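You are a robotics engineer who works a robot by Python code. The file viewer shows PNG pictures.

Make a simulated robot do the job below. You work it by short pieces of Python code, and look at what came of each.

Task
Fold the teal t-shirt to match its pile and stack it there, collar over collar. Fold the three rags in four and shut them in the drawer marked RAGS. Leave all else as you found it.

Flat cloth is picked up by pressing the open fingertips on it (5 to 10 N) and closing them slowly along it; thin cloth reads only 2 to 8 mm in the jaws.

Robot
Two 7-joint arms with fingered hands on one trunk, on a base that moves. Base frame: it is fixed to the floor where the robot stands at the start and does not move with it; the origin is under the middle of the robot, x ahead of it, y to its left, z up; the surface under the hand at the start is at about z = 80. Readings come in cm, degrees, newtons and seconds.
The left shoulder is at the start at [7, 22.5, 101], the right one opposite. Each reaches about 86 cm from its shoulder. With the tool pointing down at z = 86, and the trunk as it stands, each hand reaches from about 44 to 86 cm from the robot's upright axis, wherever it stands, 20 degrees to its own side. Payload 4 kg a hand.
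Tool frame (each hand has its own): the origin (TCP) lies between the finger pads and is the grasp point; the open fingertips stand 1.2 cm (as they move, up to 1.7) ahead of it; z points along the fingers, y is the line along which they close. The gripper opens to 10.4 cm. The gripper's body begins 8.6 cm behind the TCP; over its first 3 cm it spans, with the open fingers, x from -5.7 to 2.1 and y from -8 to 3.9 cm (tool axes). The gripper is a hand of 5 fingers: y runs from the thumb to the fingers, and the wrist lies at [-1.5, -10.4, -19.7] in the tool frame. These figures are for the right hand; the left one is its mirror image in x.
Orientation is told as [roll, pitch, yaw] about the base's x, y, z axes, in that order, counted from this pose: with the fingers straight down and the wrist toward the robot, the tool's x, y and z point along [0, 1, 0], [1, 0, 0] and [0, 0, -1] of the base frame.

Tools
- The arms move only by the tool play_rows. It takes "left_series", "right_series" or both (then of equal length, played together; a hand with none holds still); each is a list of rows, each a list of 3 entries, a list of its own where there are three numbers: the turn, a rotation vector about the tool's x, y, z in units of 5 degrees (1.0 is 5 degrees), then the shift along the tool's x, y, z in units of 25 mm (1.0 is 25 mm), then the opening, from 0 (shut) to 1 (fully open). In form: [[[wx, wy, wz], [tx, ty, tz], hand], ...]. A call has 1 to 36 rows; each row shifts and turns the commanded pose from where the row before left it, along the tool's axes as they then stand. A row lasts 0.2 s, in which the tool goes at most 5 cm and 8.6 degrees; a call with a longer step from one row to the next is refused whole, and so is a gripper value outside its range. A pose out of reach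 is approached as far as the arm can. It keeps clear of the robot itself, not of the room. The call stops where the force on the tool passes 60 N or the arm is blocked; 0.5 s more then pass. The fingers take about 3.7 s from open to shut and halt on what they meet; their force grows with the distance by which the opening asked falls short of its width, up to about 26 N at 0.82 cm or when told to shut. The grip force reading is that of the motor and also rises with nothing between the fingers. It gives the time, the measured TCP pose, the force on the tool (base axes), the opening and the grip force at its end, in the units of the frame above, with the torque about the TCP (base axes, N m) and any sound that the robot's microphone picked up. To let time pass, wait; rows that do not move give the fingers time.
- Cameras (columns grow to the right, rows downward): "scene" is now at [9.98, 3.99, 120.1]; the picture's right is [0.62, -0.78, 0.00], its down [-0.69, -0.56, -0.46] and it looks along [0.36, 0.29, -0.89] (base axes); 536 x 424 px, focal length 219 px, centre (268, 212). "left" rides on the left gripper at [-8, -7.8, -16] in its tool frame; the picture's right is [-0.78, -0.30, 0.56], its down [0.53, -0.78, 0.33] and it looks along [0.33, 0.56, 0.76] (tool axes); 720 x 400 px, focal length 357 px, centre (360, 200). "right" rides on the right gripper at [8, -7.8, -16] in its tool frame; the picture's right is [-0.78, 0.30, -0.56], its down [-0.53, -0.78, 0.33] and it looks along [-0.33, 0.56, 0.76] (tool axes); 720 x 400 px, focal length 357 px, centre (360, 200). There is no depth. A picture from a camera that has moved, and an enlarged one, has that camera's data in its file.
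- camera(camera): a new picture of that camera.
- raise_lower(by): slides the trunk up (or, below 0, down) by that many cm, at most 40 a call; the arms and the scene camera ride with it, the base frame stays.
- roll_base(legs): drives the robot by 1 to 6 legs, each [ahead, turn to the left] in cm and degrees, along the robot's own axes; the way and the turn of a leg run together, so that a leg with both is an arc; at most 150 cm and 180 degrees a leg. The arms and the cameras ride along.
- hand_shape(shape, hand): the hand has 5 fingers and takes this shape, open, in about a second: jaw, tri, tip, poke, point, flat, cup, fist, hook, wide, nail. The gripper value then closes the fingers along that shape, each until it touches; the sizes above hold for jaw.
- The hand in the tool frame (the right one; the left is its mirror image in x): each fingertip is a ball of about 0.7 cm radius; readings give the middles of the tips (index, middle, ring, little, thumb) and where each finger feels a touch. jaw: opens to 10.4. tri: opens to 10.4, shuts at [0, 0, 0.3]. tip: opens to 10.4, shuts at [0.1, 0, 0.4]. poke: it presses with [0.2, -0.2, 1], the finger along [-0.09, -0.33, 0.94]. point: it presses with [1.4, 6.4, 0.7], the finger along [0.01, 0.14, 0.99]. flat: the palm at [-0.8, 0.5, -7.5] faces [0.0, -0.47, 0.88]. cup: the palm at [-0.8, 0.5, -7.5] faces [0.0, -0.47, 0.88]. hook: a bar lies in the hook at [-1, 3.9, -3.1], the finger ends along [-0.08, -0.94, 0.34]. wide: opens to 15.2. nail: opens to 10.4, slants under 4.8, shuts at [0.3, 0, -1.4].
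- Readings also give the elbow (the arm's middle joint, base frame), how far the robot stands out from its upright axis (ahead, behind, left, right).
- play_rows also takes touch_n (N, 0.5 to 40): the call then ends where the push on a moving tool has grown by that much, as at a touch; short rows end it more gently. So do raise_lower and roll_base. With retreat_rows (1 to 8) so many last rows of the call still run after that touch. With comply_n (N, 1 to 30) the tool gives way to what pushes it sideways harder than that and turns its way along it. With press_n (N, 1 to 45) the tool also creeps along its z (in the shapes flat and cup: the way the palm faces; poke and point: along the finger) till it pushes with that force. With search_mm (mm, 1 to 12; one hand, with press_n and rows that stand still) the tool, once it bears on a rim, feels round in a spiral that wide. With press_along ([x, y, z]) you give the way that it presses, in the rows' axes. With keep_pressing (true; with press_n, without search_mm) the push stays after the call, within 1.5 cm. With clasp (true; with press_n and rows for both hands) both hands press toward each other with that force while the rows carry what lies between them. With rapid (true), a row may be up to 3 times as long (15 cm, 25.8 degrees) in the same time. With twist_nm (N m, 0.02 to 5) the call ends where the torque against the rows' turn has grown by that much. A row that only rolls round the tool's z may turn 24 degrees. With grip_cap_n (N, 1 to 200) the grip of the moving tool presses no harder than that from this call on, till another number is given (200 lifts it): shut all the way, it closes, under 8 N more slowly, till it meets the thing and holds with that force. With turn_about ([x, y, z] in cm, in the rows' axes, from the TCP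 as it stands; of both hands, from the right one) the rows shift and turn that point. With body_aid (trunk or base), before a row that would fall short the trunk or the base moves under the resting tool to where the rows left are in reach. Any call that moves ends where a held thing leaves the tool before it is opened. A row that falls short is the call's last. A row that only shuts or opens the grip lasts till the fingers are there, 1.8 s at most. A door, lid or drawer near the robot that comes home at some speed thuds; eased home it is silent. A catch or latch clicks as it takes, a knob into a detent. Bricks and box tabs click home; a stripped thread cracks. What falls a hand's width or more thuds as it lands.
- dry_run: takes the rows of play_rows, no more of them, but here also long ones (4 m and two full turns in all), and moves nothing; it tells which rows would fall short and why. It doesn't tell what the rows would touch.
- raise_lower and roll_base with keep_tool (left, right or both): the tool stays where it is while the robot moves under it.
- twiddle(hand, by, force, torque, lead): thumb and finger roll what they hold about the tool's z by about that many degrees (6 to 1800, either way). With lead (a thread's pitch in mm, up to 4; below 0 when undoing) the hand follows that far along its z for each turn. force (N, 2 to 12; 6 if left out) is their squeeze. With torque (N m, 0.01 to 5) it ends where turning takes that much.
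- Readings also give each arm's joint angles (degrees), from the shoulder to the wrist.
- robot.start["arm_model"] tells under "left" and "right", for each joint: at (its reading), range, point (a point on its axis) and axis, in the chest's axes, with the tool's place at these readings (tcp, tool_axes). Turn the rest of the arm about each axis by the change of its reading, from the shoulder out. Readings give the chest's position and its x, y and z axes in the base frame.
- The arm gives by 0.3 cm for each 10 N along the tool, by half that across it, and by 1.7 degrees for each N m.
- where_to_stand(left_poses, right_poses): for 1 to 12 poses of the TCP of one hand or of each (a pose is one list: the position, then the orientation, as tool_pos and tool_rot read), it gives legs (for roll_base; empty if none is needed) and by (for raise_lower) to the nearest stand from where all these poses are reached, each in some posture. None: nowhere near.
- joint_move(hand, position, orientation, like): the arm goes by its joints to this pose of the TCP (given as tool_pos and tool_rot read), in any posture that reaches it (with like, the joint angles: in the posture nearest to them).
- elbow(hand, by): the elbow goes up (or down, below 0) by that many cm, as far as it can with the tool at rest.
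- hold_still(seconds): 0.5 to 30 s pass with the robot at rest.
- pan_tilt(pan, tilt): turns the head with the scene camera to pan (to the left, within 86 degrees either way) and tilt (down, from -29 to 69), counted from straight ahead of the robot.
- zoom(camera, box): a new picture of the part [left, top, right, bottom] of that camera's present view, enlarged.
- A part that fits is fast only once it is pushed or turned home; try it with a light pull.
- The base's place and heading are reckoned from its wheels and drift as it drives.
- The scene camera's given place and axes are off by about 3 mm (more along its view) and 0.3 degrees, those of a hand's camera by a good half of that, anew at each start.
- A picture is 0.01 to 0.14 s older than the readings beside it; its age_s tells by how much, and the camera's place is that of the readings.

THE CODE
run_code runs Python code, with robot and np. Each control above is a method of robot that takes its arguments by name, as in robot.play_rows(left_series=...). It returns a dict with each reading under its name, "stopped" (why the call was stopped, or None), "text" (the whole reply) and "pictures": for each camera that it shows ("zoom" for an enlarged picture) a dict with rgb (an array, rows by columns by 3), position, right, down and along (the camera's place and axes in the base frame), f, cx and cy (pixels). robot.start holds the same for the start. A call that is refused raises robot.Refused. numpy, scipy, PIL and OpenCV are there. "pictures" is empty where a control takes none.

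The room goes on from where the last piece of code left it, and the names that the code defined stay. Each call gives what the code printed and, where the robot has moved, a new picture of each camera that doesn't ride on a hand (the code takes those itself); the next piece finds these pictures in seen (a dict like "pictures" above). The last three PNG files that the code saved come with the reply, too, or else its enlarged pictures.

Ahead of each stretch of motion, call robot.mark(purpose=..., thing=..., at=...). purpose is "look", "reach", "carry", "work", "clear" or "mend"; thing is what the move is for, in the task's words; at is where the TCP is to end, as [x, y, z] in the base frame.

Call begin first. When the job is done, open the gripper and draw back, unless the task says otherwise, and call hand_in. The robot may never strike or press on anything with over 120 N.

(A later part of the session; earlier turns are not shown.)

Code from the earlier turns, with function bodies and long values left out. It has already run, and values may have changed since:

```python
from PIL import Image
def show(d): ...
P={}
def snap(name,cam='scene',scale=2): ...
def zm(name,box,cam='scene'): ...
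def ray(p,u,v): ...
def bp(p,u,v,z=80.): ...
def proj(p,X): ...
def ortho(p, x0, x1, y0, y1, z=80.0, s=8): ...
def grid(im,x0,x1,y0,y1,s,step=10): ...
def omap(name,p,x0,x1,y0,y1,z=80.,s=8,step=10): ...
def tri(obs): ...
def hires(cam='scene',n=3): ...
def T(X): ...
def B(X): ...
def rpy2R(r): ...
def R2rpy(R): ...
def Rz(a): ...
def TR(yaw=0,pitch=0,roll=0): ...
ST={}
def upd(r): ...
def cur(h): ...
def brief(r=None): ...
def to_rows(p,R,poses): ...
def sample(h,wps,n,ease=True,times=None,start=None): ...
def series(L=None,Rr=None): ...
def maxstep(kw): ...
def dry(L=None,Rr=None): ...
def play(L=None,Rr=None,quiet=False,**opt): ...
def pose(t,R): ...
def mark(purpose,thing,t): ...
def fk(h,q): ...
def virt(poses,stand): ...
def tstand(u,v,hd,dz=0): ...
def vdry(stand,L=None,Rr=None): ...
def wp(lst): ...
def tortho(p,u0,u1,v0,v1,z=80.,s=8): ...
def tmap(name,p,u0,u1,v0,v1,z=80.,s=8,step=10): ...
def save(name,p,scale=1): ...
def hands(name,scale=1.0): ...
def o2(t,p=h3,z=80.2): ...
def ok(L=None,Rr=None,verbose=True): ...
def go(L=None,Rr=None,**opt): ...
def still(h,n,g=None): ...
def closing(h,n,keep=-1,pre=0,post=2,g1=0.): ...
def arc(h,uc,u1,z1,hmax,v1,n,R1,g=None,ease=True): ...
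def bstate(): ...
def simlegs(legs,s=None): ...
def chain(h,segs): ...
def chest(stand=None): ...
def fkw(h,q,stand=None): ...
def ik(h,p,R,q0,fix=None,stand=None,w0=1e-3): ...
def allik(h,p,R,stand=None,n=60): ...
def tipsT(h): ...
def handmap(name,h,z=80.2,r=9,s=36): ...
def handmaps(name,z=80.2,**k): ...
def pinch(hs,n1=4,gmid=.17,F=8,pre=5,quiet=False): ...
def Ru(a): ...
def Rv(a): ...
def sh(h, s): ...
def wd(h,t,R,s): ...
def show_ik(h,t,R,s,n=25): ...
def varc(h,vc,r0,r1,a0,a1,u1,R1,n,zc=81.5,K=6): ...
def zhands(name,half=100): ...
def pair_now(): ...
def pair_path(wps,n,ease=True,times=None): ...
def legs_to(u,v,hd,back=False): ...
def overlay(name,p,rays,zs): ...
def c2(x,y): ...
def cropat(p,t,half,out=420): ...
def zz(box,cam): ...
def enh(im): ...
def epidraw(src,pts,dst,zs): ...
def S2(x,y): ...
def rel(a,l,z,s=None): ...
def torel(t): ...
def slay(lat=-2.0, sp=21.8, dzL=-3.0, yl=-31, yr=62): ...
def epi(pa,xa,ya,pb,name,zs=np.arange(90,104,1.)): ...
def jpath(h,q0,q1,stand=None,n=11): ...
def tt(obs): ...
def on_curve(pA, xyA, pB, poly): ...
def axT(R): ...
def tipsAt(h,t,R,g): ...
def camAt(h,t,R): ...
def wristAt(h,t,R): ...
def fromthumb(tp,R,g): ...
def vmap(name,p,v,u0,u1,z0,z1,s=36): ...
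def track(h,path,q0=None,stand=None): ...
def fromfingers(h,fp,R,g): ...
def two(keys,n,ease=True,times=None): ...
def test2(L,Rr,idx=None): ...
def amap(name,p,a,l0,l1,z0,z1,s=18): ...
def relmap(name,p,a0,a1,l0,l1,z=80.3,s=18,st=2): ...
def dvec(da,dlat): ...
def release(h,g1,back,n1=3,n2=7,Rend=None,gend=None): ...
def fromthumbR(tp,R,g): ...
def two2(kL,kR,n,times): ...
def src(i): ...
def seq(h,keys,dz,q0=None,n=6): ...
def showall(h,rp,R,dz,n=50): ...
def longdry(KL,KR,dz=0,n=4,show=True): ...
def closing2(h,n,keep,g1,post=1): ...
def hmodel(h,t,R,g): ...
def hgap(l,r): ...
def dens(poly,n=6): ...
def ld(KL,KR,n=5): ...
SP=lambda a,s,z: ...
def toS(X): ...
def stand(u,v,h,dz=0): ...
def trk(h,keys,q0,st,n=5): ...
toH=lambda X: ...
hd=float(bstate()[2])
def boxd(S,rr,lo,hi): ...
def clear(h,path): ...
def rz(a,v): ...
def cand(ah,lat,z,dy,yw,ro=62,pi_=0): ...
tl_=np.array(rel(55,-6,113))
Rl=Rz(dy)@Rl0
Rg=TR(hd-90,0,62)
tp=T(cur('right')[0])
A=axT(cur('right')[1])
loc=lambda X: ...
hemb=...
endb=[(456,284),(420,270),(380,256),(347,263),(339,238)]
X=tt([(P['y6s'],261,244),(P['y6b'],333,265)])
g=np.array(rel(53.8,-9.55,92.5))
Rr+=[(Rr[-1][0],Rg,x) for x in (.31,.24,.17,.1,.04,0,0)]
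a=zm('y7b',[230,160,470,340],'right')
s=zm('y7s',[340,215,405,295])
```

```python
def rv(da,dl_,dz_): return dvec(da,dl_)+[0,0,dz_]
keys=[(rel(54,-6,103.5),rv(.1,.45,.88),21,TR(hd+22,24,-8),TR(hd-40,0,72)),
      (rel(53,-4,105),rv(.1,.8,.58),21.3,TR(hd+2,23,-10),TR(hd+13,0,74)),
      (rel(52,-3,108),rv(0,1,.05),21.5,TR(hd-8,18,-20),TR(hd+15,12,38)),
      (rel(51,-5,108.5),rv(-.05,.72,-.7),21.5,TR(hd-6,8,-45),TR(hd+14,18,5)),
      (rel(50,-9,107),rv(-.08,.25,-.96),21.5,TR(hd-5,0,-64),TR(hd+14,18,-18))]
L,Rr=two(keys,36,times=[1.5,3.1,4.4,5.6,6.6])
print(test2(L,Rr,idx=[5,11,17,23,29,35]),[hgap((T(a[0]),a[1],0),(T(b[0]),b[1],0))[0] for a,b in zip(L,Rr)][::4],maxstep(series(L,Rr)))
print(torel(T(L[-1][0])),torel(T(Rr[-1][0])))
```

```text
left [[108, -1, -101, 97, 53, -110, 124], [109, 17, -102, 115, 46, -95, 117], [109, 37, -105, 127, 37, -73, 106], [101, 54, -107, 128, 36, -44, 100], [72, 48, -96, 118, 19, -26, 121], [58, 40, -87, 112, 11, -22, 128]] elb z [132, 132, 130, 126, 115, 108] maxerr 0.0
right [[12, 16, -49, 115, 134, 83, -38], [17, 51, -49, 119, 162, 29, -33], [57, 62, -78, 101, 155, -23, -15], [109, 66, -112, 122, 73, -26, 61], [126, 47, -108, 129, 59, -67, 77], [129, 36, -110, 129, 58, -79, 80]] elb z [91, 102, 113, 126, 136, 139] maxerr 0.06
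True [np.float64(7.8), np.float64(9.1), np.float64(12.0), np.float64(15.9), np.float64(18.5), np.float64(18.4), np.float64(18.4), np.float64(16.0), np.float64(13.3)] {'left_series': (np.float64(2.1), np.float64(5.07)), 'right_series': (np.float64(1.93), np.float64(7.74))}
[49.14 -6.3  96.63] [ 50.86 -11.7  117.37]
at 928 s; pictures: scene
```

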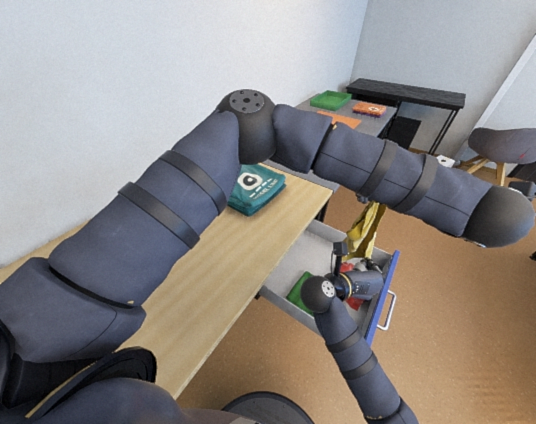

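```python
L,Rr=two(keys[:3],26,times=[1.5,3.1,4.4])
print(test2(L,Rr))
mark('mend','yellow rag',rel(51,-11.7,116))
r=go(L,Rr)
print(np.round(ST['right_fingertips'],2)[[0,1,4]],np.round(ST['left_fingertips'],2)[[0,1,4]])
hands('y8')
p=robot.camera(camera='scene')['pictures']['scene']
c=proj(p,B(rel(52,-3,97))); zm('y8s',[int(c[0]-85),int(c[1]-80),int(c[0]+85),int(c[1]+70)])
```

```text
left [[109, 4, -101, 102, 52, -107, 123], [109, 24, -104, 120, 42, -88, 114], [108, 43, -106, 128, 37, -65, 103], [105, 52, -107, 129, 37, -50, 98]] elb z [132, 132, 129, 127] maxerr 0.0
right [[11, 26, -48, 119, 142, 71, -37], [33, 60, -62, 112, 164, 7, -26], [73, 66, -91, 107, 141, -17, -3], [114, 64, -124, 118, 91, -14, 47]] elb z [92, 107, 117, 127] maxerr 0.04
True
t 935.5 stopped None base [-13.03, 9.73, -56.0] chest z 122.54
  left T [ 10.42 -35.25 108.58] rot [-20.2 -17.7 -85.1] F [0.7, 0.3, -0.4] w 0.49 ff 25.8 elb [ 44.  -3. 128.] q [106, 52, -108, 129, 38, -50, 98]
  right T [-10.56 -40.   107.48] rot [ 37.8 -12.1 -62.4] F [1.2, -1.9, 0.2] w 0.0 ff 3.2 elb [-55. -19. 122.] q [87, 68, -92, 118, 84, -26, 46]
  > left joints allow a turn about the tool's z of: [50.0, -100.0]
  > right joints allow a turn about the tool's z of: [180.0, 0.0]
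[[ 0.86  0.52  0.42]
 [-1.19  0.29  0.39]
 [-0.1  -0.31  0.01]] [[-0.13  1.35  0.38]
 [ 1.05  0.7   0.16]
 [-0.19  0.07 -0.18]]
at 936 s; pictures: scene, y8.png, y8s.png
```

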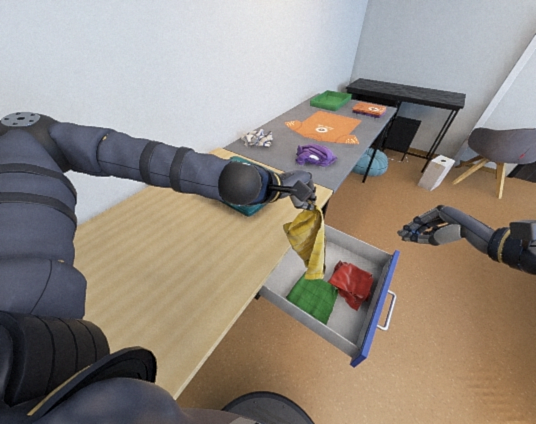

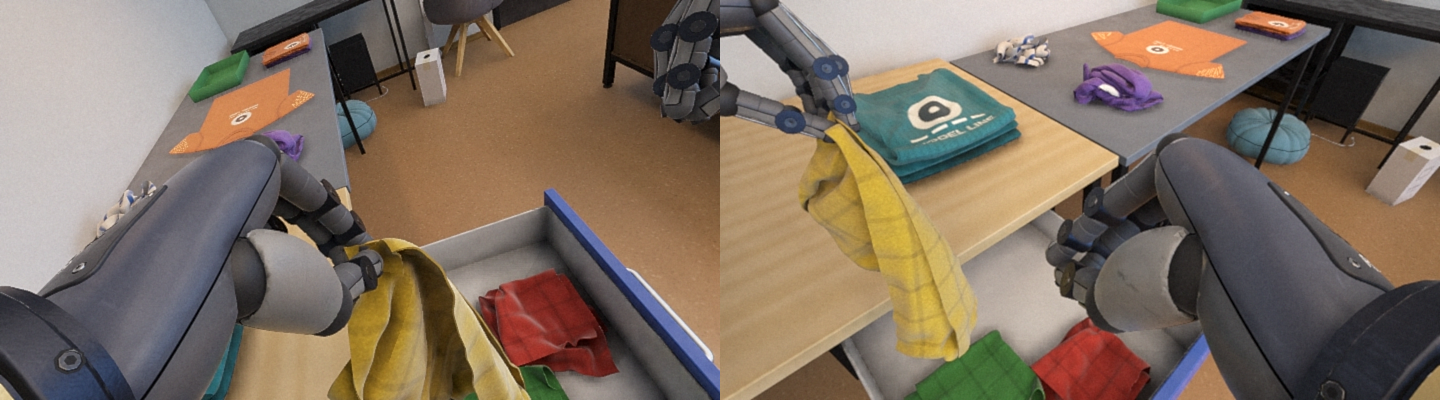

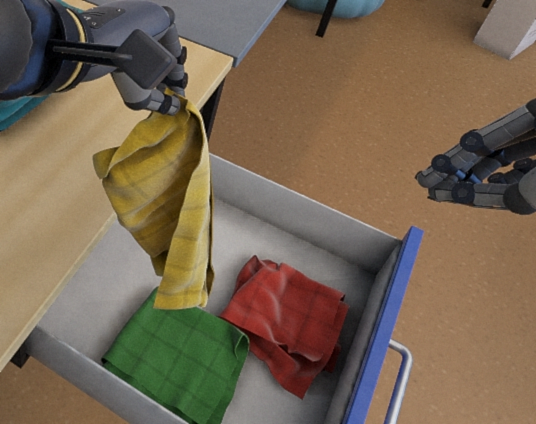

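```python
A=axT(Rg); pre=np.array(rel(53.8,-9.5,92.5))-A[:,2]*7.5
Rr=sample('right',[(rel(50,-18,101),TR(hd+8,2,72),.3),(rel(47,-14,97),TR(hd-42,0,70),.45),(pre,Rg,.5)],28)
L=sample('left',[(rel(54,2,112),TR(hd+15,22,-12),0),(tl_,Rl,0)],16); L+=[L[-1]]*12
print(test2(L,Rr),maxstep(series(L,Rr)),min(hgap((T(a[0]),a[1],a[2]),(T(b[0]),b[1],b[2]))[0] for a,b in zip(L,Rr)))
mark('mend','yellow rag',rel(54.5,-9.5,93.3))
r=go(L,Rr)
a=zm('y6b',[160,160,400,330],'right'); s=zm('y6s',[335,220,395,285])
Image.fromarray(s['rgb']).resize((1072,848),Image.LANCZOS).save('y6s.png')
```

```text
left [[110, 22, -104, 120, 44, -90, 119], [108, -7, -102, 89, 57, -114, 127], [108, -8, -102, 87, 58, -114, 127], [108, -8, -102, 87, 58, -114, 127]] elb z [132, 132, 132, 132] maxerr 0.0
right [[45, 71, -64, 106, 152, -24, -13], [12, 64, -49, 132, 155, 37, -22], [11, 23, -56, 129, 133, 96, -39], [15, 6, -57, 116, 121, 113, -40]] elb z [114, 107, 92, 90] maxerr 0.03
True {'left_series': (np.float64(1.3), np.float64(4.33)), 'right_series': (np.float64(1.42), np.float64(5.99))} 10.3
t 941.8 stopped None base [-13.03, 9.73, -56.0] chest z 122.46
  left T [ -2.28 -41.11 112.91] rot [ -6.4 -25.4 -36.8] F [1.6, 0.4, -1.9] w 0.45 ff 26.2 elb [ 15. -20. 132.] q [107, -8, -101, 88, 56, -115, 126]
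  right T [ -7.36 -34.26  96.  ] rot [  61.9    0.5 -167.1] F [1.0, -0.2, 1.7] w 5.0 ff 0.1 elb [-28.  -5.  90.] q [11, 3, -54, 116, 118, 109, -43]
  > left joints allow a turn about the tool's z of: [230.0, -30.0]
  > right joints allow a turn about the tool's z of: [20.0, -180.0]
at 942 s; pictures: scene, y6b.png, y6s.png
```

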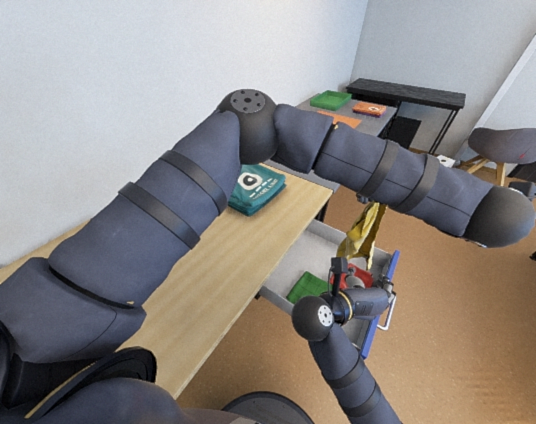

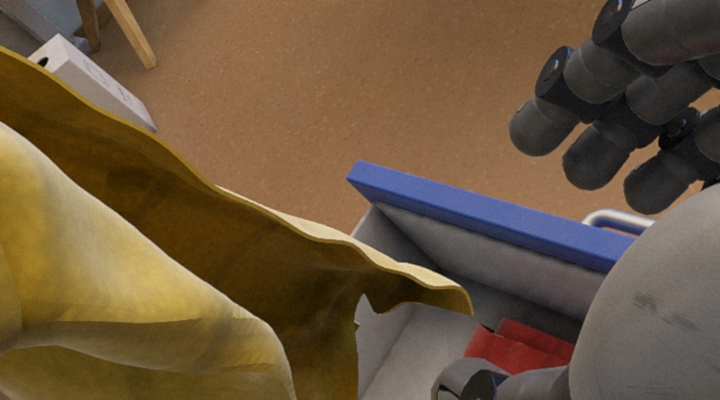

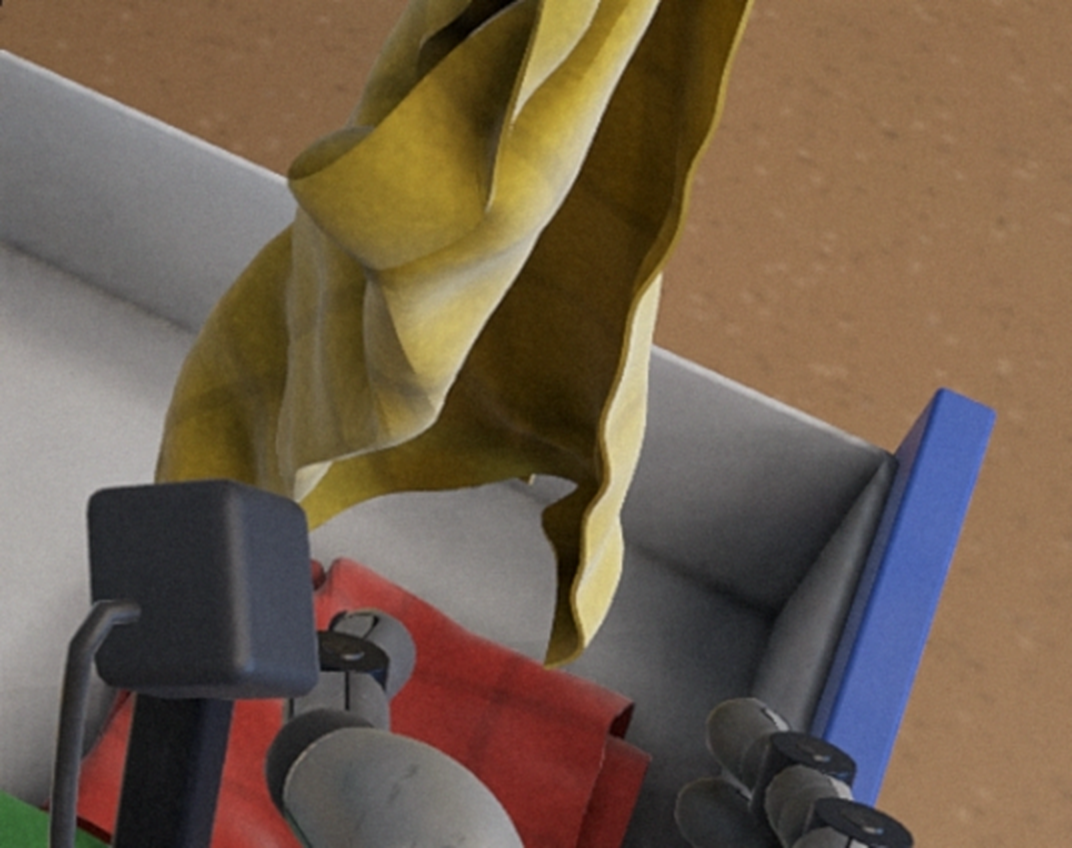

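```python
tp=T(cur('right')[0]); A=axT(cur('right')[1]); loc=lambda X:((np.array(X)-tp)@A).round(1)
X=tt([(P['y6s'],273,333),(P['y6b'],471,315)]); print('tip',torel(X[0]).round(1),loc(X[0]),X[1]); Bt=X[0]
hemb=[(471,315),(468,295),(458,286),(425,283),(385,267),(350,244),(305,237),(260,207),(215,188),(165,143),(100,110),(40,66),(0,48)]
for xy in [(291,322),(288,300),(294,262),(302,235),(302,210),(318,155),(342,105)]: o=on_curve(P['y6s'],xy,P['y6b'],hemb); print('hem',o[0],torel(o[1]).round(1),loc(o[1]),o[2])
endb=[(471,315),(440,308),(408,301),(378,313),(365,294)]
for xy in [(276,312),(277,285),(271,260),(289,245)]: o=on_curve(P['y6s'],xy,P['y6b'],endb); print('end',o[0],torel(o[1]).round(1),loc(o[1]),o[2])
```

```text
tip [ 52.5 -10.1  90.3] [-2.4  0.8  7.4] [array([-0. ,  1.3]), array([-1.8, -0.4])]
hem 0.4 [ 52.5 -10.5  91.5] [-1.4  1.1  6.9] [455. 286.]
hem 0.5 [ 52.8 -10.   92.5] [-0.4  0.7  6.7] [424. 283.]
hem 0.4 [52.9 -9.5 94.9] [1.7 0.2 5.6] [370. 257.]
hem 0.5 [53.8 -9.6 95.6] [2.8 0.2 6. ] [330. 241.]
hem 0.30000000000000004 [53.7 -9.1 97.2] [ 4.1 -0.3  5.2] [289. 226.]
hem 0.2 [ 53.1  -8.5 101.2] [ 7.3 -1.   2.8] [180. 157.]
hem 0.2 [ 54.8  -8.9 102.4] [ 9.2 -0.6  3.7] [102. 111.]
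end 0.4 [ 53.4 -10.   90.7] [-1.7  0.7  8. ] [440. 308.]
end 0.2 [54.4 -9.8 91.3] [-0.8  0.5  8.6] [403. 303.]
end 0.1 [53.6 -8.9 93.8] [ 1.1 -0.4  6.7] [365. 294.]
end 10.399999999999999 [ 58.2 -10.8  89.3] [-0.7  1.4 12.9] [365. 294.]
at 942 s; pictures: none, as the robot has not moved
```

```python
g=np.array(rel(55.2,-9.7,94.1))
Rr=sample('right',[(g,Rg,.36)],7); 
Rr+=[(Rr[-1][0],Rg,x) for x in (.3,.24,.18,.12,.06,0,0,0)]
print(test2(None,Rr))
r=go(None,Rr,grip_cap_n=12)
print(np.round(ST['right_fingertips'],2)[[0,1,4]])
a=zm('y7b',[270,210,430,330],'right'); s=zm('y7s',[345,235,395,285])
```

```text
right [[15, 2, -50, 108, 122, 104, -41], [18, 1, -47, 102, 125, 101, -39], [18, 1, -47, 102, 125, 101, -39], [18, 1, -47, 102, 125, 101, -39]] elb z [90, 91, 91, 91] maxerr 0.0
True
t 947.3 stopped None base [-13.03, 9.73, -56.0] chest z 122.51
  left T [ -2.28 -41.12 112.93] rot [ -6.5 -25.4 -36.8] F [1.2, -0.2, -1.6] w 0.45 ff 26.2 elb [ 15. -20. 132.] q [107, -8, -101, 88, 56, -115, 126]
  right T [ -5.92 -42.25  94.16] rot [  62.1    0.  -167. ] F [0.0, -0.2, 0.9] w 0.0 ff 11.8 elb [-26.  -9.  92.] q [18, 1, -47, 102, 125, 100, -39]
  > left_mean force: [1.13, -0.23, -1.55]
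  > right_mean force: [-0.07, -0.21, 0.82]
  > right joints allow a turn about the tool's z of: [20.0, -200.0]
[[ 0.49  0.58  0.51]
 [-0.93  0.02  0.27]
 [ 0.04 -0.53  0.3 ]]
at 947 s; pictures: scene, y7b.png, y7s.png
```

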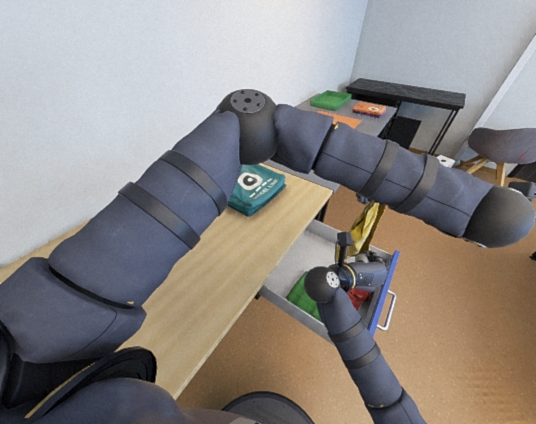

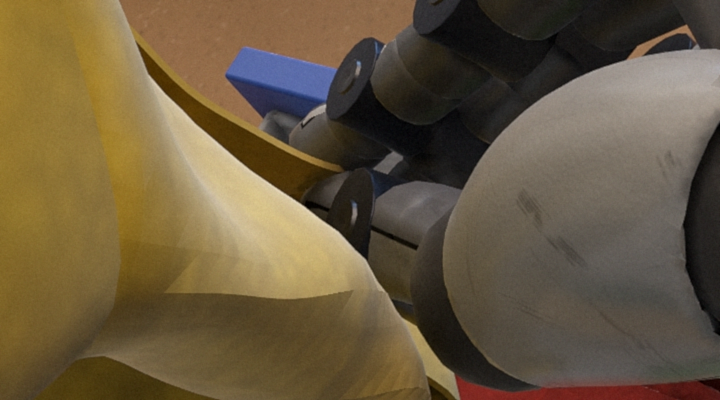

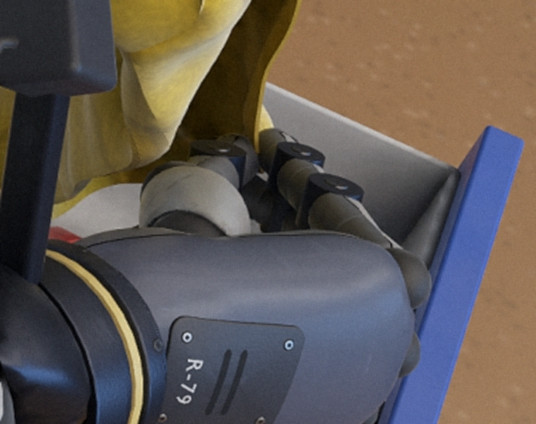

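```python
Rr=still('right',5,.3)
r=go(None,Rr)
a=zm('y9b',[250,200,430,340],'right'); s=zm('y9s',[345,235,395,285])
l=robot.camera(camera='left')['pictures']['left']; P['y9L']=l; print(proj(l,cur('right')[0]))
Image.fromarray(l['rgb']).save('y9l.png')
```

```text
t 949.6 stopped None base [-13.03, 9.73, -56.0] chest z 122.51
  left T [ -2.28 -41.12 112.93] rot [ -6.5 -25.4 -36.8] F [1.2, -0.1, -1.6] w 0.45 ff 26.2 elb [ 15. -20. 132.] q [107, -8, -101, 88, 56, -115, 126]
  right T [ -5.92 -42.25  94.16] rot [  62.1    0.  -167. ] F [-0.1, -0.2, 0.8] w 3.06 ff 0.1 elb [-26.  -9.  92.] q [18, 1, -47, 102, 125, 100, -39]
  > left_mean force: [1.14, -0.23, -1.52]
  > right_mean force: [-0.08, -0.2, 0.87]
  > right joints allow a turn about the tool's z of: [20.0, -200.0]
[548.28 425.17]
at 950 s; pictures: scene, y9b.png, y9s.png, y9l.png
```

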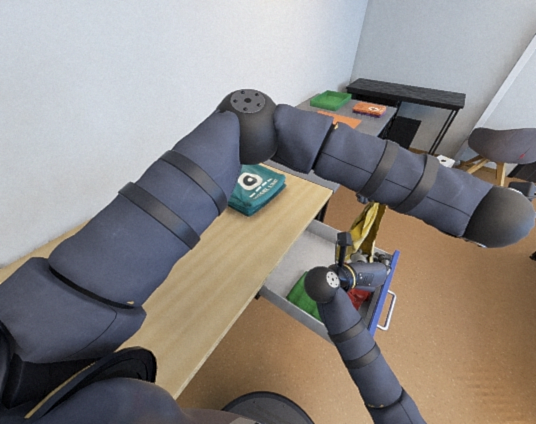

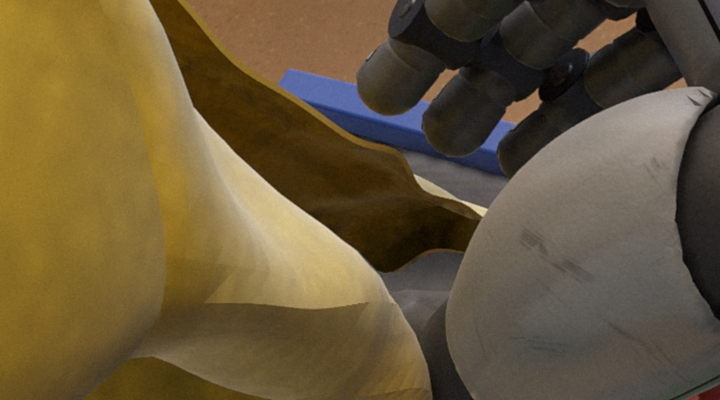

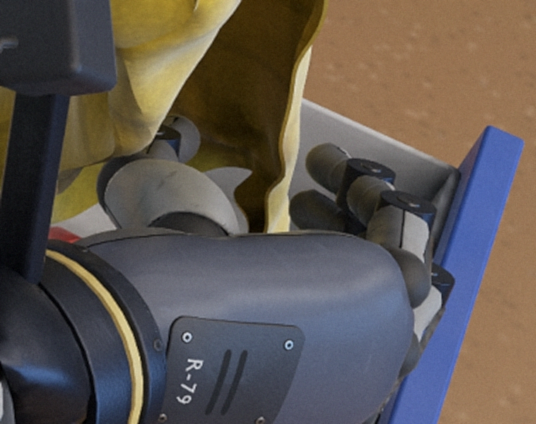

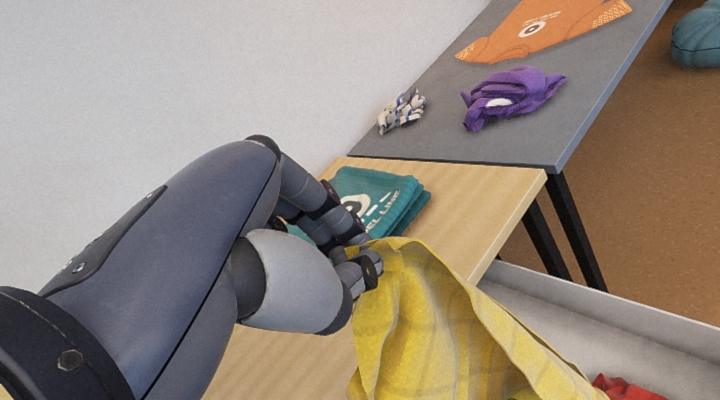

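```python
tp=T(cur('right')[0]); A=axT(cur('right')[1]); loc=lambda X:((np.array(X)-tp)@A).round(1)
for n,a,b in [('notch',(408,301),(432,251)),('lobe',(378,313),(387,272)),('bump',(350,244),(398,149)),('bump2',(385,267),(420,188)),('dip',(305,237),(352,137)),('dip2',(215,188),(238,66))]:
    X=tt([(P['y6b'],*a),(P['y9b'],*b)]); print(n,torel(X[0]).round(1),loc(X[0]),np.round(X[1],1).tolist())
hem9=[(485,222),(455,203),(420,188),(410,160),(398,149),(352,137),(300,100),(238,66),(185,0)]
for xy in [(279,225),(283,190),(281,150),(290,115),(296,75),(312,40)]: o=on_curve(P['y9s'],xy,P['y9b'],hem9); print('hem',o[0],torel(o[1]).round(1),loc(o[1]),o[2])
# hem rays cut with the plane y = 0.3 of the tool
for xy in hem9:
    o=T(np.array(P['y9b']['position'])); d=T(ray(P['y9b'],*xy)); o=(o-tp)@A; d=d@A
    print(xy,[ (o+d*(y-o[1])/d[1]).round(1)[[0,2]].tolist() for y in (0,.5,1)])
```

```text
notch [ 59.5 -12.4  85.6] [-5.6  2.7  7.7] [[-0.1, -3.7], [0.2, 5.3]]
lobe [ 60.7 -11.8  85.6] [-5.   2.   8.9] [[0.1, -2.4], [-0.1, 3.5]]
bump [ 56.4 -11.3  92.7] [-0.7  1.5  1.7] [[-1.3, -8.3], [2.2, 12.6]]
bump2 [ 57.9 -12.2  89.3] [-3.   2.5  4.6] [[-1.0, -7.8], [1.6, 11.5]]
dip [ 56.  -10.3  94.8] [0.9 0.5 0.4] [[-1.3, -7.8], [2.2, 12.1]]
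dip2 [56.3 -9.8 98. ] [ 3.9  0.  -0.8] [[-1.1, -4.1], [1.5, 6.6]]
hem 0.30000000000000004 [ 55.5 -11.1  91.4] [-2.3  1.3  1.5] [457. 204.]
hem 0.2 [ 55.5 -10.6  93.3] [-0.6  0.8  0.6] [416. 178.]
hem 0.5 [54.7 -9.7 96. ] [ 1.4 -0.  -1.3] [371. 142.]
hem 0.5 [55.2 -9.6 97.2] [ 2.7 -0.2 -1.5] [313. 109.]
hem 0.30000000000000004 [55.4 -9.3 98.8] [ 4.2 -0.5 -2.1] [244.  69.]
hem 2.9 [ 55.1  -9.1 100.7] [ 5.7 -0.6 -3.1] [185.   0.]
(485, 222) [[-1.5, -0.9], [-2.1, 0.0], [-2.7, 1.0]]
(455, 203) [[-0.7, -1.0], [-1.3, 0.0], [-1.9, 1.0]]
(420, 188) [[-0.1, -0.7], [-0.6, 0.2], [-1.1, 1.2]]
(410, 160) [[0.7, -1.5], [0.2, -0.5], [-0.3, 0.4]]
(398, 149) [[1.0, -1.6], [0.5, -0.6], [0.1, 0.3]]
(352, 137) [[1.7, -1.1], [1.3, -0.1], [0.8, 0.9]]
(300, 100) [[2.9, -1.2], [2.5, -0.2], [2.2, 0.7]]
(238, 66) [[4.0, -1.1], [3.8, -0.1], [3.5, 0.9]]
(185, 0) [[5.5, -2.0], [5.3, -1.1], [5.2, -0.2]]
at 950 s; pictures: none, as the robot has not moved
```

```python
g=tp+A@np.array([-1.2,0.8,2.9]); print(torel(g))
Rr=sample('right',[(g,Rg,.3)],5); 
Rr+=[(Rr[-1][0],Rg,x) for x in (.24,.18,.12,.06,0,0,0)]
print(test2(None,Rr))
r=go(None,Rr,grip_cap_n=14)
print(np.round(ST['right_fingertips'],2)[[0,1,4]])
a=zm('y7b',[270,210,430,330],'right'); s=zm('y7s',[345,235,395,285])
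```

```text
[ 57.24 -10.56  91.74]
right [[19, 2, -46, 98, 126, 97, -36], [19, 2, -46, 97, 126, 96, -35], [19, 2, -46, 97, 126, 96, -35], [19, 2, -46, 97, 126, 96, -35]] elb z [91, 91, 91, 91] maxerr 0.0
True
t 954.0 stopped None base [-13.03, 9.73, -56.0] chest z 122.51
  left T [ -2.28 -41.12 112.93] rot [ -6.5 -25.4 -36.8] F [1.2, -0.2, -1.5] w 0.45 ff 26.1 elb [ 15. -20. 132.] q [107, -8, -101, 88, 56, -115, 126]
  right T [ -6.25 -44.34  91.78] rot [  62.1    0.  -167.5] F [0.8, -0.7, 1.4] w 0.85 ff 14.1 elb [-26.  -9.  92.] q [19, 1, -45, 97, 126, 96, -35]
  > left_mean force: [1.16, -0.25, -1.53]
  > right_mean force: [0.81, -0.7, 1.45]
  > right joints allow a turn about the tool's z of: [30.0, -200.0]
[[ 0.62  0.96  0.28]
 [-1.07  0.99  0.31]
 [ 0.05 -0.28  0.  ]]
at 954 s; pictures: scene, y7b.png, y7s.png
```

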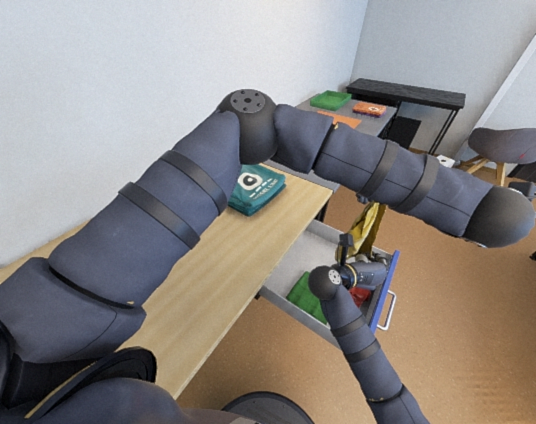

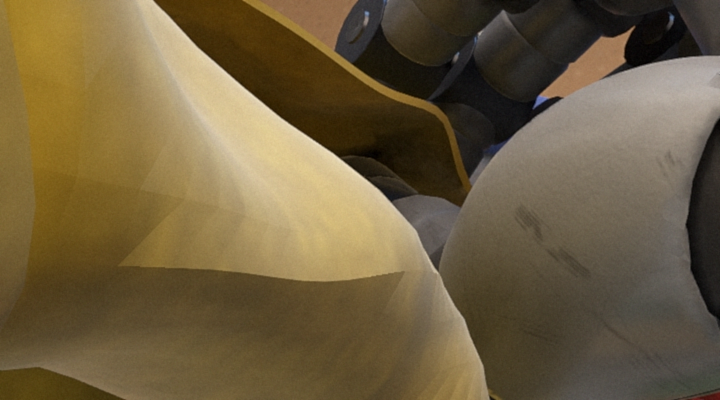

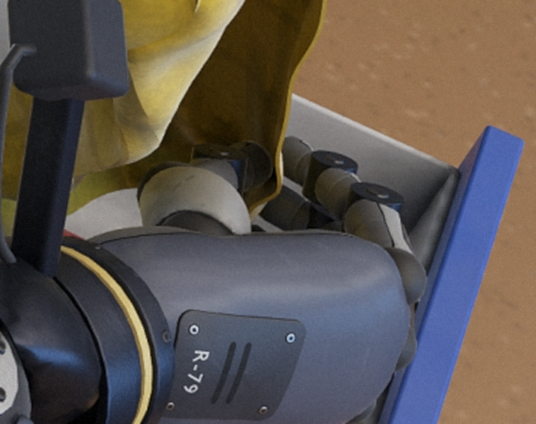

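```python
keys=[(rel(55,-6.5,103.5),rv(0,.48,.87),21.7,TR(hd+22,24,-8),TR(hd-40,0,72)),
      (rel(53.5,-5,105),rv(.05,.8,.58),21.8,TR(hd+2,23,-10),TR(hd+13,0,74)),
      (rel(52,-5,108),rv(0,1,.05),22,TR(hd-8,18,-20),TR(hd+15,12,38)),
      (rel(51,-6.5,108),rv(-.05,.72,-.7),22,TR(hd-6,8,-45),TR(hd+14,18,5)),
      (rel(50,-9,106),rv(-.08,.25,-.96),22,TR(hd-5,0,-64),TR(hd+14,18,-18))]
L,Rr=two(keys[:3],26,times=[1.5,3.1,4.4])
print(test2(L,Rr))
mark('mend','yellow rag',rel(51,-11.7,116))
r=go(L,Rr)
print(np.round(ST['right_fingertips'],2)[[0,1,4]],np.round(ST['left_fingertips'],2)[[0,1,4]])
hands('y8')
p=robot.camera(camera='scene')['pictures']['scene']
c=proj(p,B(rel(52,-5,97))); zm('y8s',[int(c[0]-85),int(c[1]-80),int(c[0]+85),int(c[1]+70)])
```

```text
left [[109, 4, -101, 102, 52, -106, 123], [110, 23, -103, 120, 43, -88, 114], [108, 41, -105, 128, 37, -66, 104], [105, 49, -107, 129, 37, -52, 100]] elb z [132, 132, 129, 127] maxerr 0.0
right [[13, 25, -46, 116, 144, 67, -37], [35, 60, -63, 109, 164, 4, -25], [69, 67, -86, 105, 141, -21, -5], [97, 70, -104, 117, 96, -22, 36]] elb z [93, 108, 117, 123] maxerr 0.03
True
t 960.2 stopped None base [-13.03, 9.73, -56.0] chest z 122.58
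  left T [  8.71 -35.53 108.53] rot [-19.9 -18.1 -85. ] F [-1.0, -1.9, 0.7] w 0.45 ff 26.1 elb [ 42.  -5. 128.] q [105, 48, -108, 129, 36, -52, 101]
  right T [-12.62 -40.47 107.44] rot [ 37.9 -11.6 -62.2] F [2.5, -0.4, -0.8] w 0.85 ff 14.3 elb [-56. -17. 121.] q [81, 70, -85, 116, 92, -28, 37]
  > left joints allow a turn about the tool's z of: [360.0, -100.0]
  > right joints allow a turn about the tool's z of: [180.0, 0.0]
[[ 0.62  0.96  0.28]
 [-1.04  0.97  0.13]
 [ 0.05 -0.28  0.  ]] [[-0.13  1.35  0.38]
 [ 1.05  0.7   0.16]
 [-0.22  0.1  -0.1 ]]
at 961 s; pictures: scene, y8.png, y8s.png
```

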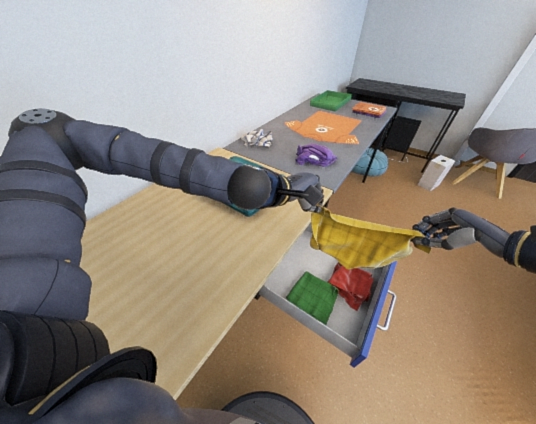

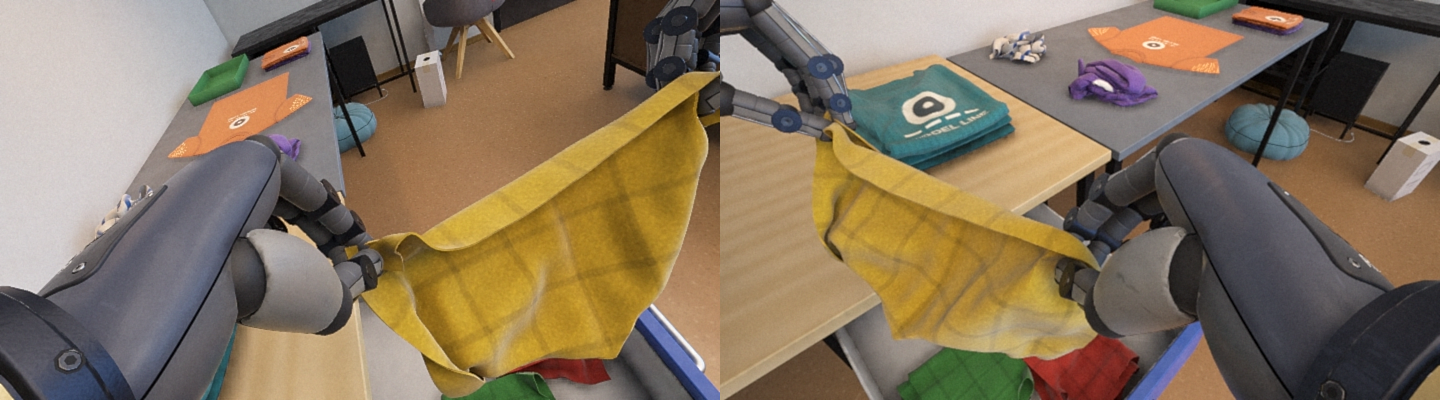

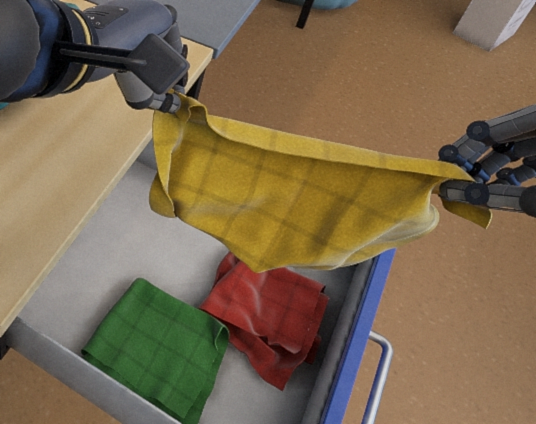

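```python
keys=[(rel(51,-6.5,108),rv(-.05,.72,-.7),21.7,TR(hd-6,8,-45),TR(hd+14,18,5)),
      (rel(50,-9,106),rv(-.05,.22,-.97),21.6,TR(hd-5,0,-66),TR(hd+14,14,-18))]
L,Rr=two(keys,15,times=[1.2,2.2])
print(test2(L,Rr))
r=go(L,Rr)
hands('y10')
p=robot.camera(camera='scene')['pictures']['scene']
c=proj(p,B(rel(50,-9,102))); zm('y10s',[int(c[0]-70),int(c[1]-70),int(c[0]+70),int(c[1]+70)])
zm('y10a',[280,170,500,350],'left')
```

```text
left [[97, 51, -107, 127, 30, -43, 107], [82, 49, -102, 121, 21, -31, 117], [63, 43, -91, 113, 10, -22, 128], [55, 39, -86, 109, 6, -19, 131]] elb z [124, 119, 110, 107] maxerr 0.0
right [[89, 69, -83, 123, 73, -42, 54], [99, 58, -82, 129, 57, -66, 66], [106, 44, -86, 128, 56, -87, 68], [108, 38, -88, 127, 55, -94, 69]] elb z [122, 125, 129, 131] maxerr 0.01
True
t 966.1 stopped None base [-13.03, 9.73, -56.0] chest z 122.54
  left T [ -4.19 -35.88  95.58] rot [-66.2  -0.1 -82.5] F [-1.2, -1.0, -0.3] w 0.44 ff 26.0 elb [ 38.  -6. 108.] q [56, 39, -87, 109, 5, -19, 133]
  right T [ -8.57 -38.   116.56] rot [-18.  -14.5 -63. ] F [0.6, -0.4, 0.0] w 0.84 ff 13.8 elb [-42. -27. 132.] q [110, 38, -90, 127, 56, -92, 70]
  > left joints allow a turn about the tool's z of: [360.0, -170.0]
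  > right joints allow a turn about the tool's z of: [120.0, -230.0]
at 967 s; pictures: scene, y10.png, y10s.png, y10a.png
```

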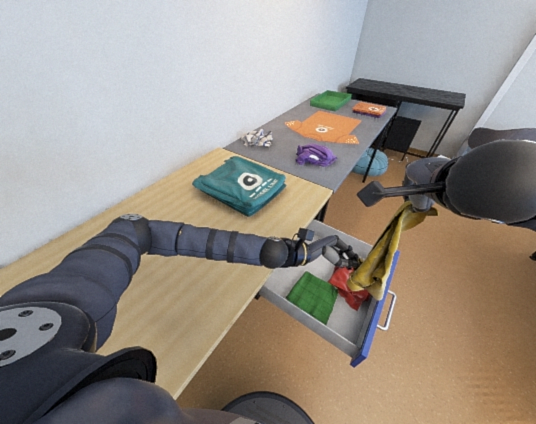

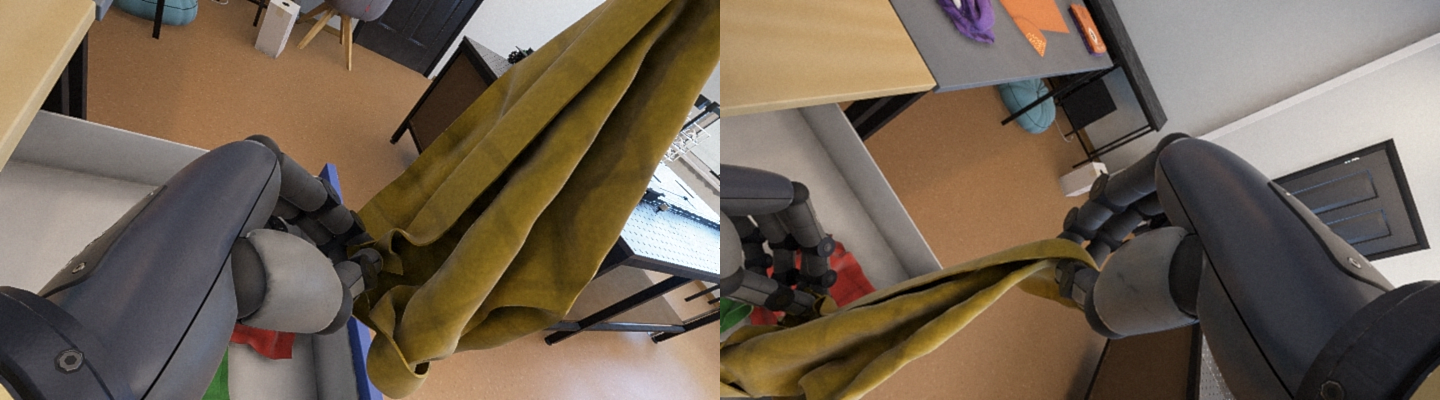

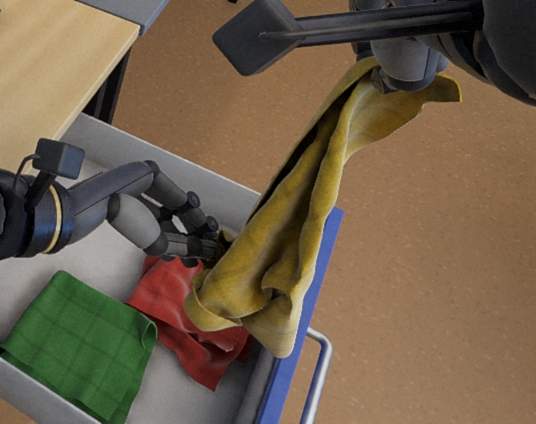

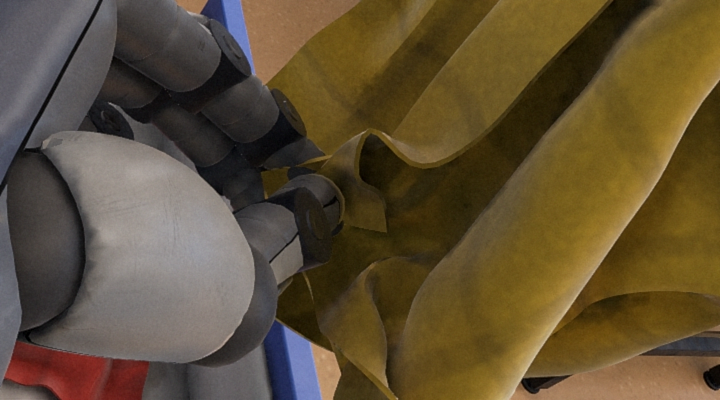

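```python
L=[(cur('left')[0],cur('left')[1],x) for x in (.08,.16,.24,.32,.4,.4,.4,.4)]
r=go(L,None)
hands('y11')
p=robot.camera(camera='scene')['pictures']['scene']
c=proj(p,B(rel(50,-9,98))); zm('y11s',[int(c[0]-70),int(c[1]-70),int(c[0]+70),int(c[1]+70)])
zm('y11a',[280,130,600,400],'left')
```

```text
t 971.1 stopped None base [-13.03, 9.73, -56.0] chest z 122.54
  left T [ -4.14 -35.9   95.53] rot [-66.1  -0.1 -82.5] F [-1.0, -0.8, -0.7] w 3.95 ff 0.1 elb [ 38.  -6. 108.] q [56, 39, -87, 109, 5, -19, 133]
  right T [ -8.54 -38.01 116.54] rot [-18.  -14.5 -63. ] F [0.6, -0.4, 0.2] w 0.84 ff 14.2 elb [-42. -27. 132.] q [110, 38, -90, 127, 56, -92, 70]
  > left_mean force: [-1.02, -0.92, -0.66]
  > right_mean force: [0.67, -0.37, 0.21]
  > left joints allow a turn about the tool's z of: [360.0, -170.0]
at 972 s; pictures: scene, y11.png, y11s.png, y11a.png
```

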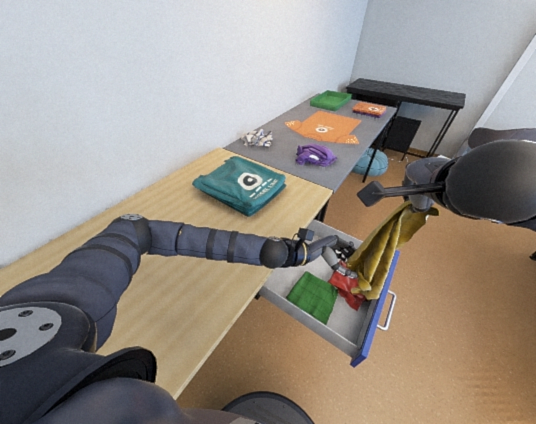

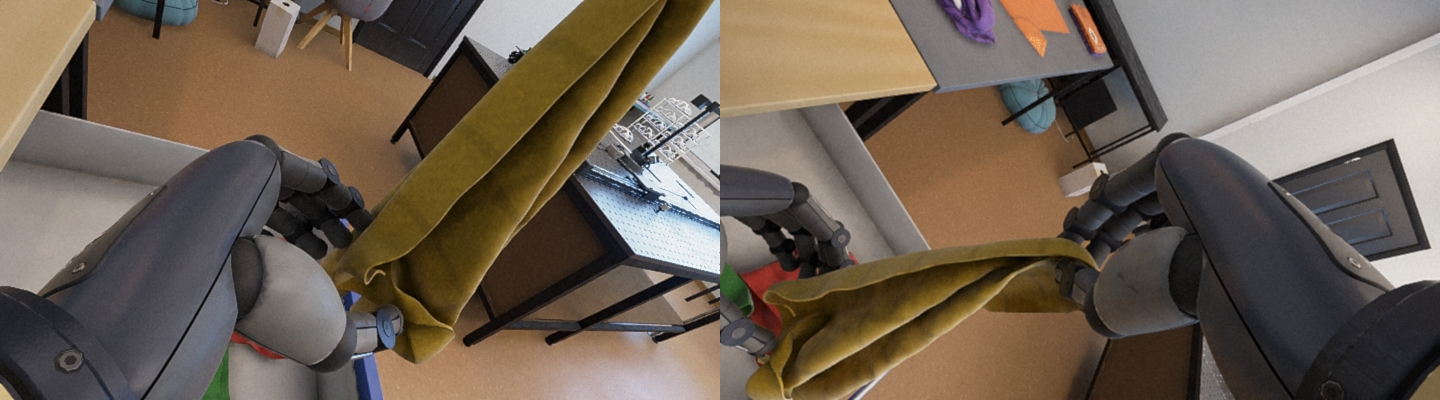

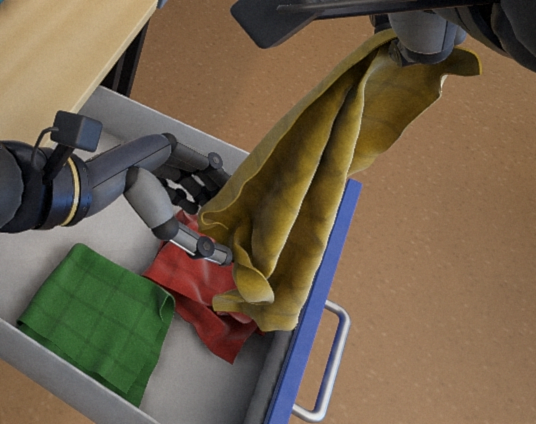

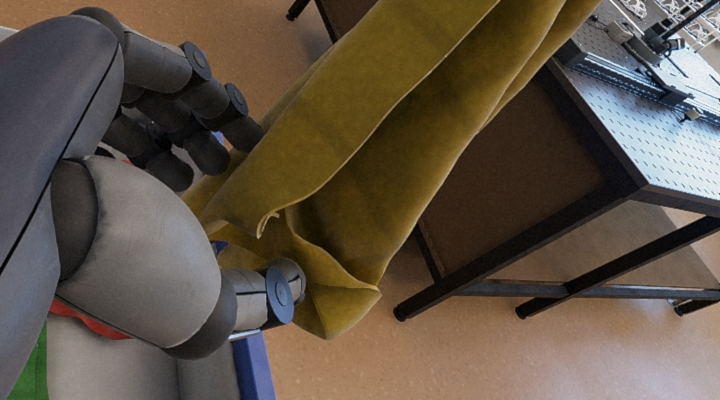

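```python
a=zm('y12a',[320,225,440,330],'left'); b=zm('y12b',[0,230,160,400],'right'); 
Image.fromarray(np.hstack([a['rgb'],b['rgb']])).save('y12h.png')
s=zm('y12s',[335,245,385,305]); Image.fromarray(s['rgb']).resize((1072,848),Image.LANCZOS).save('y12s.png')
```

```text
at 973 s; pictures: y12b.png, y12h.png, y12s.png
```

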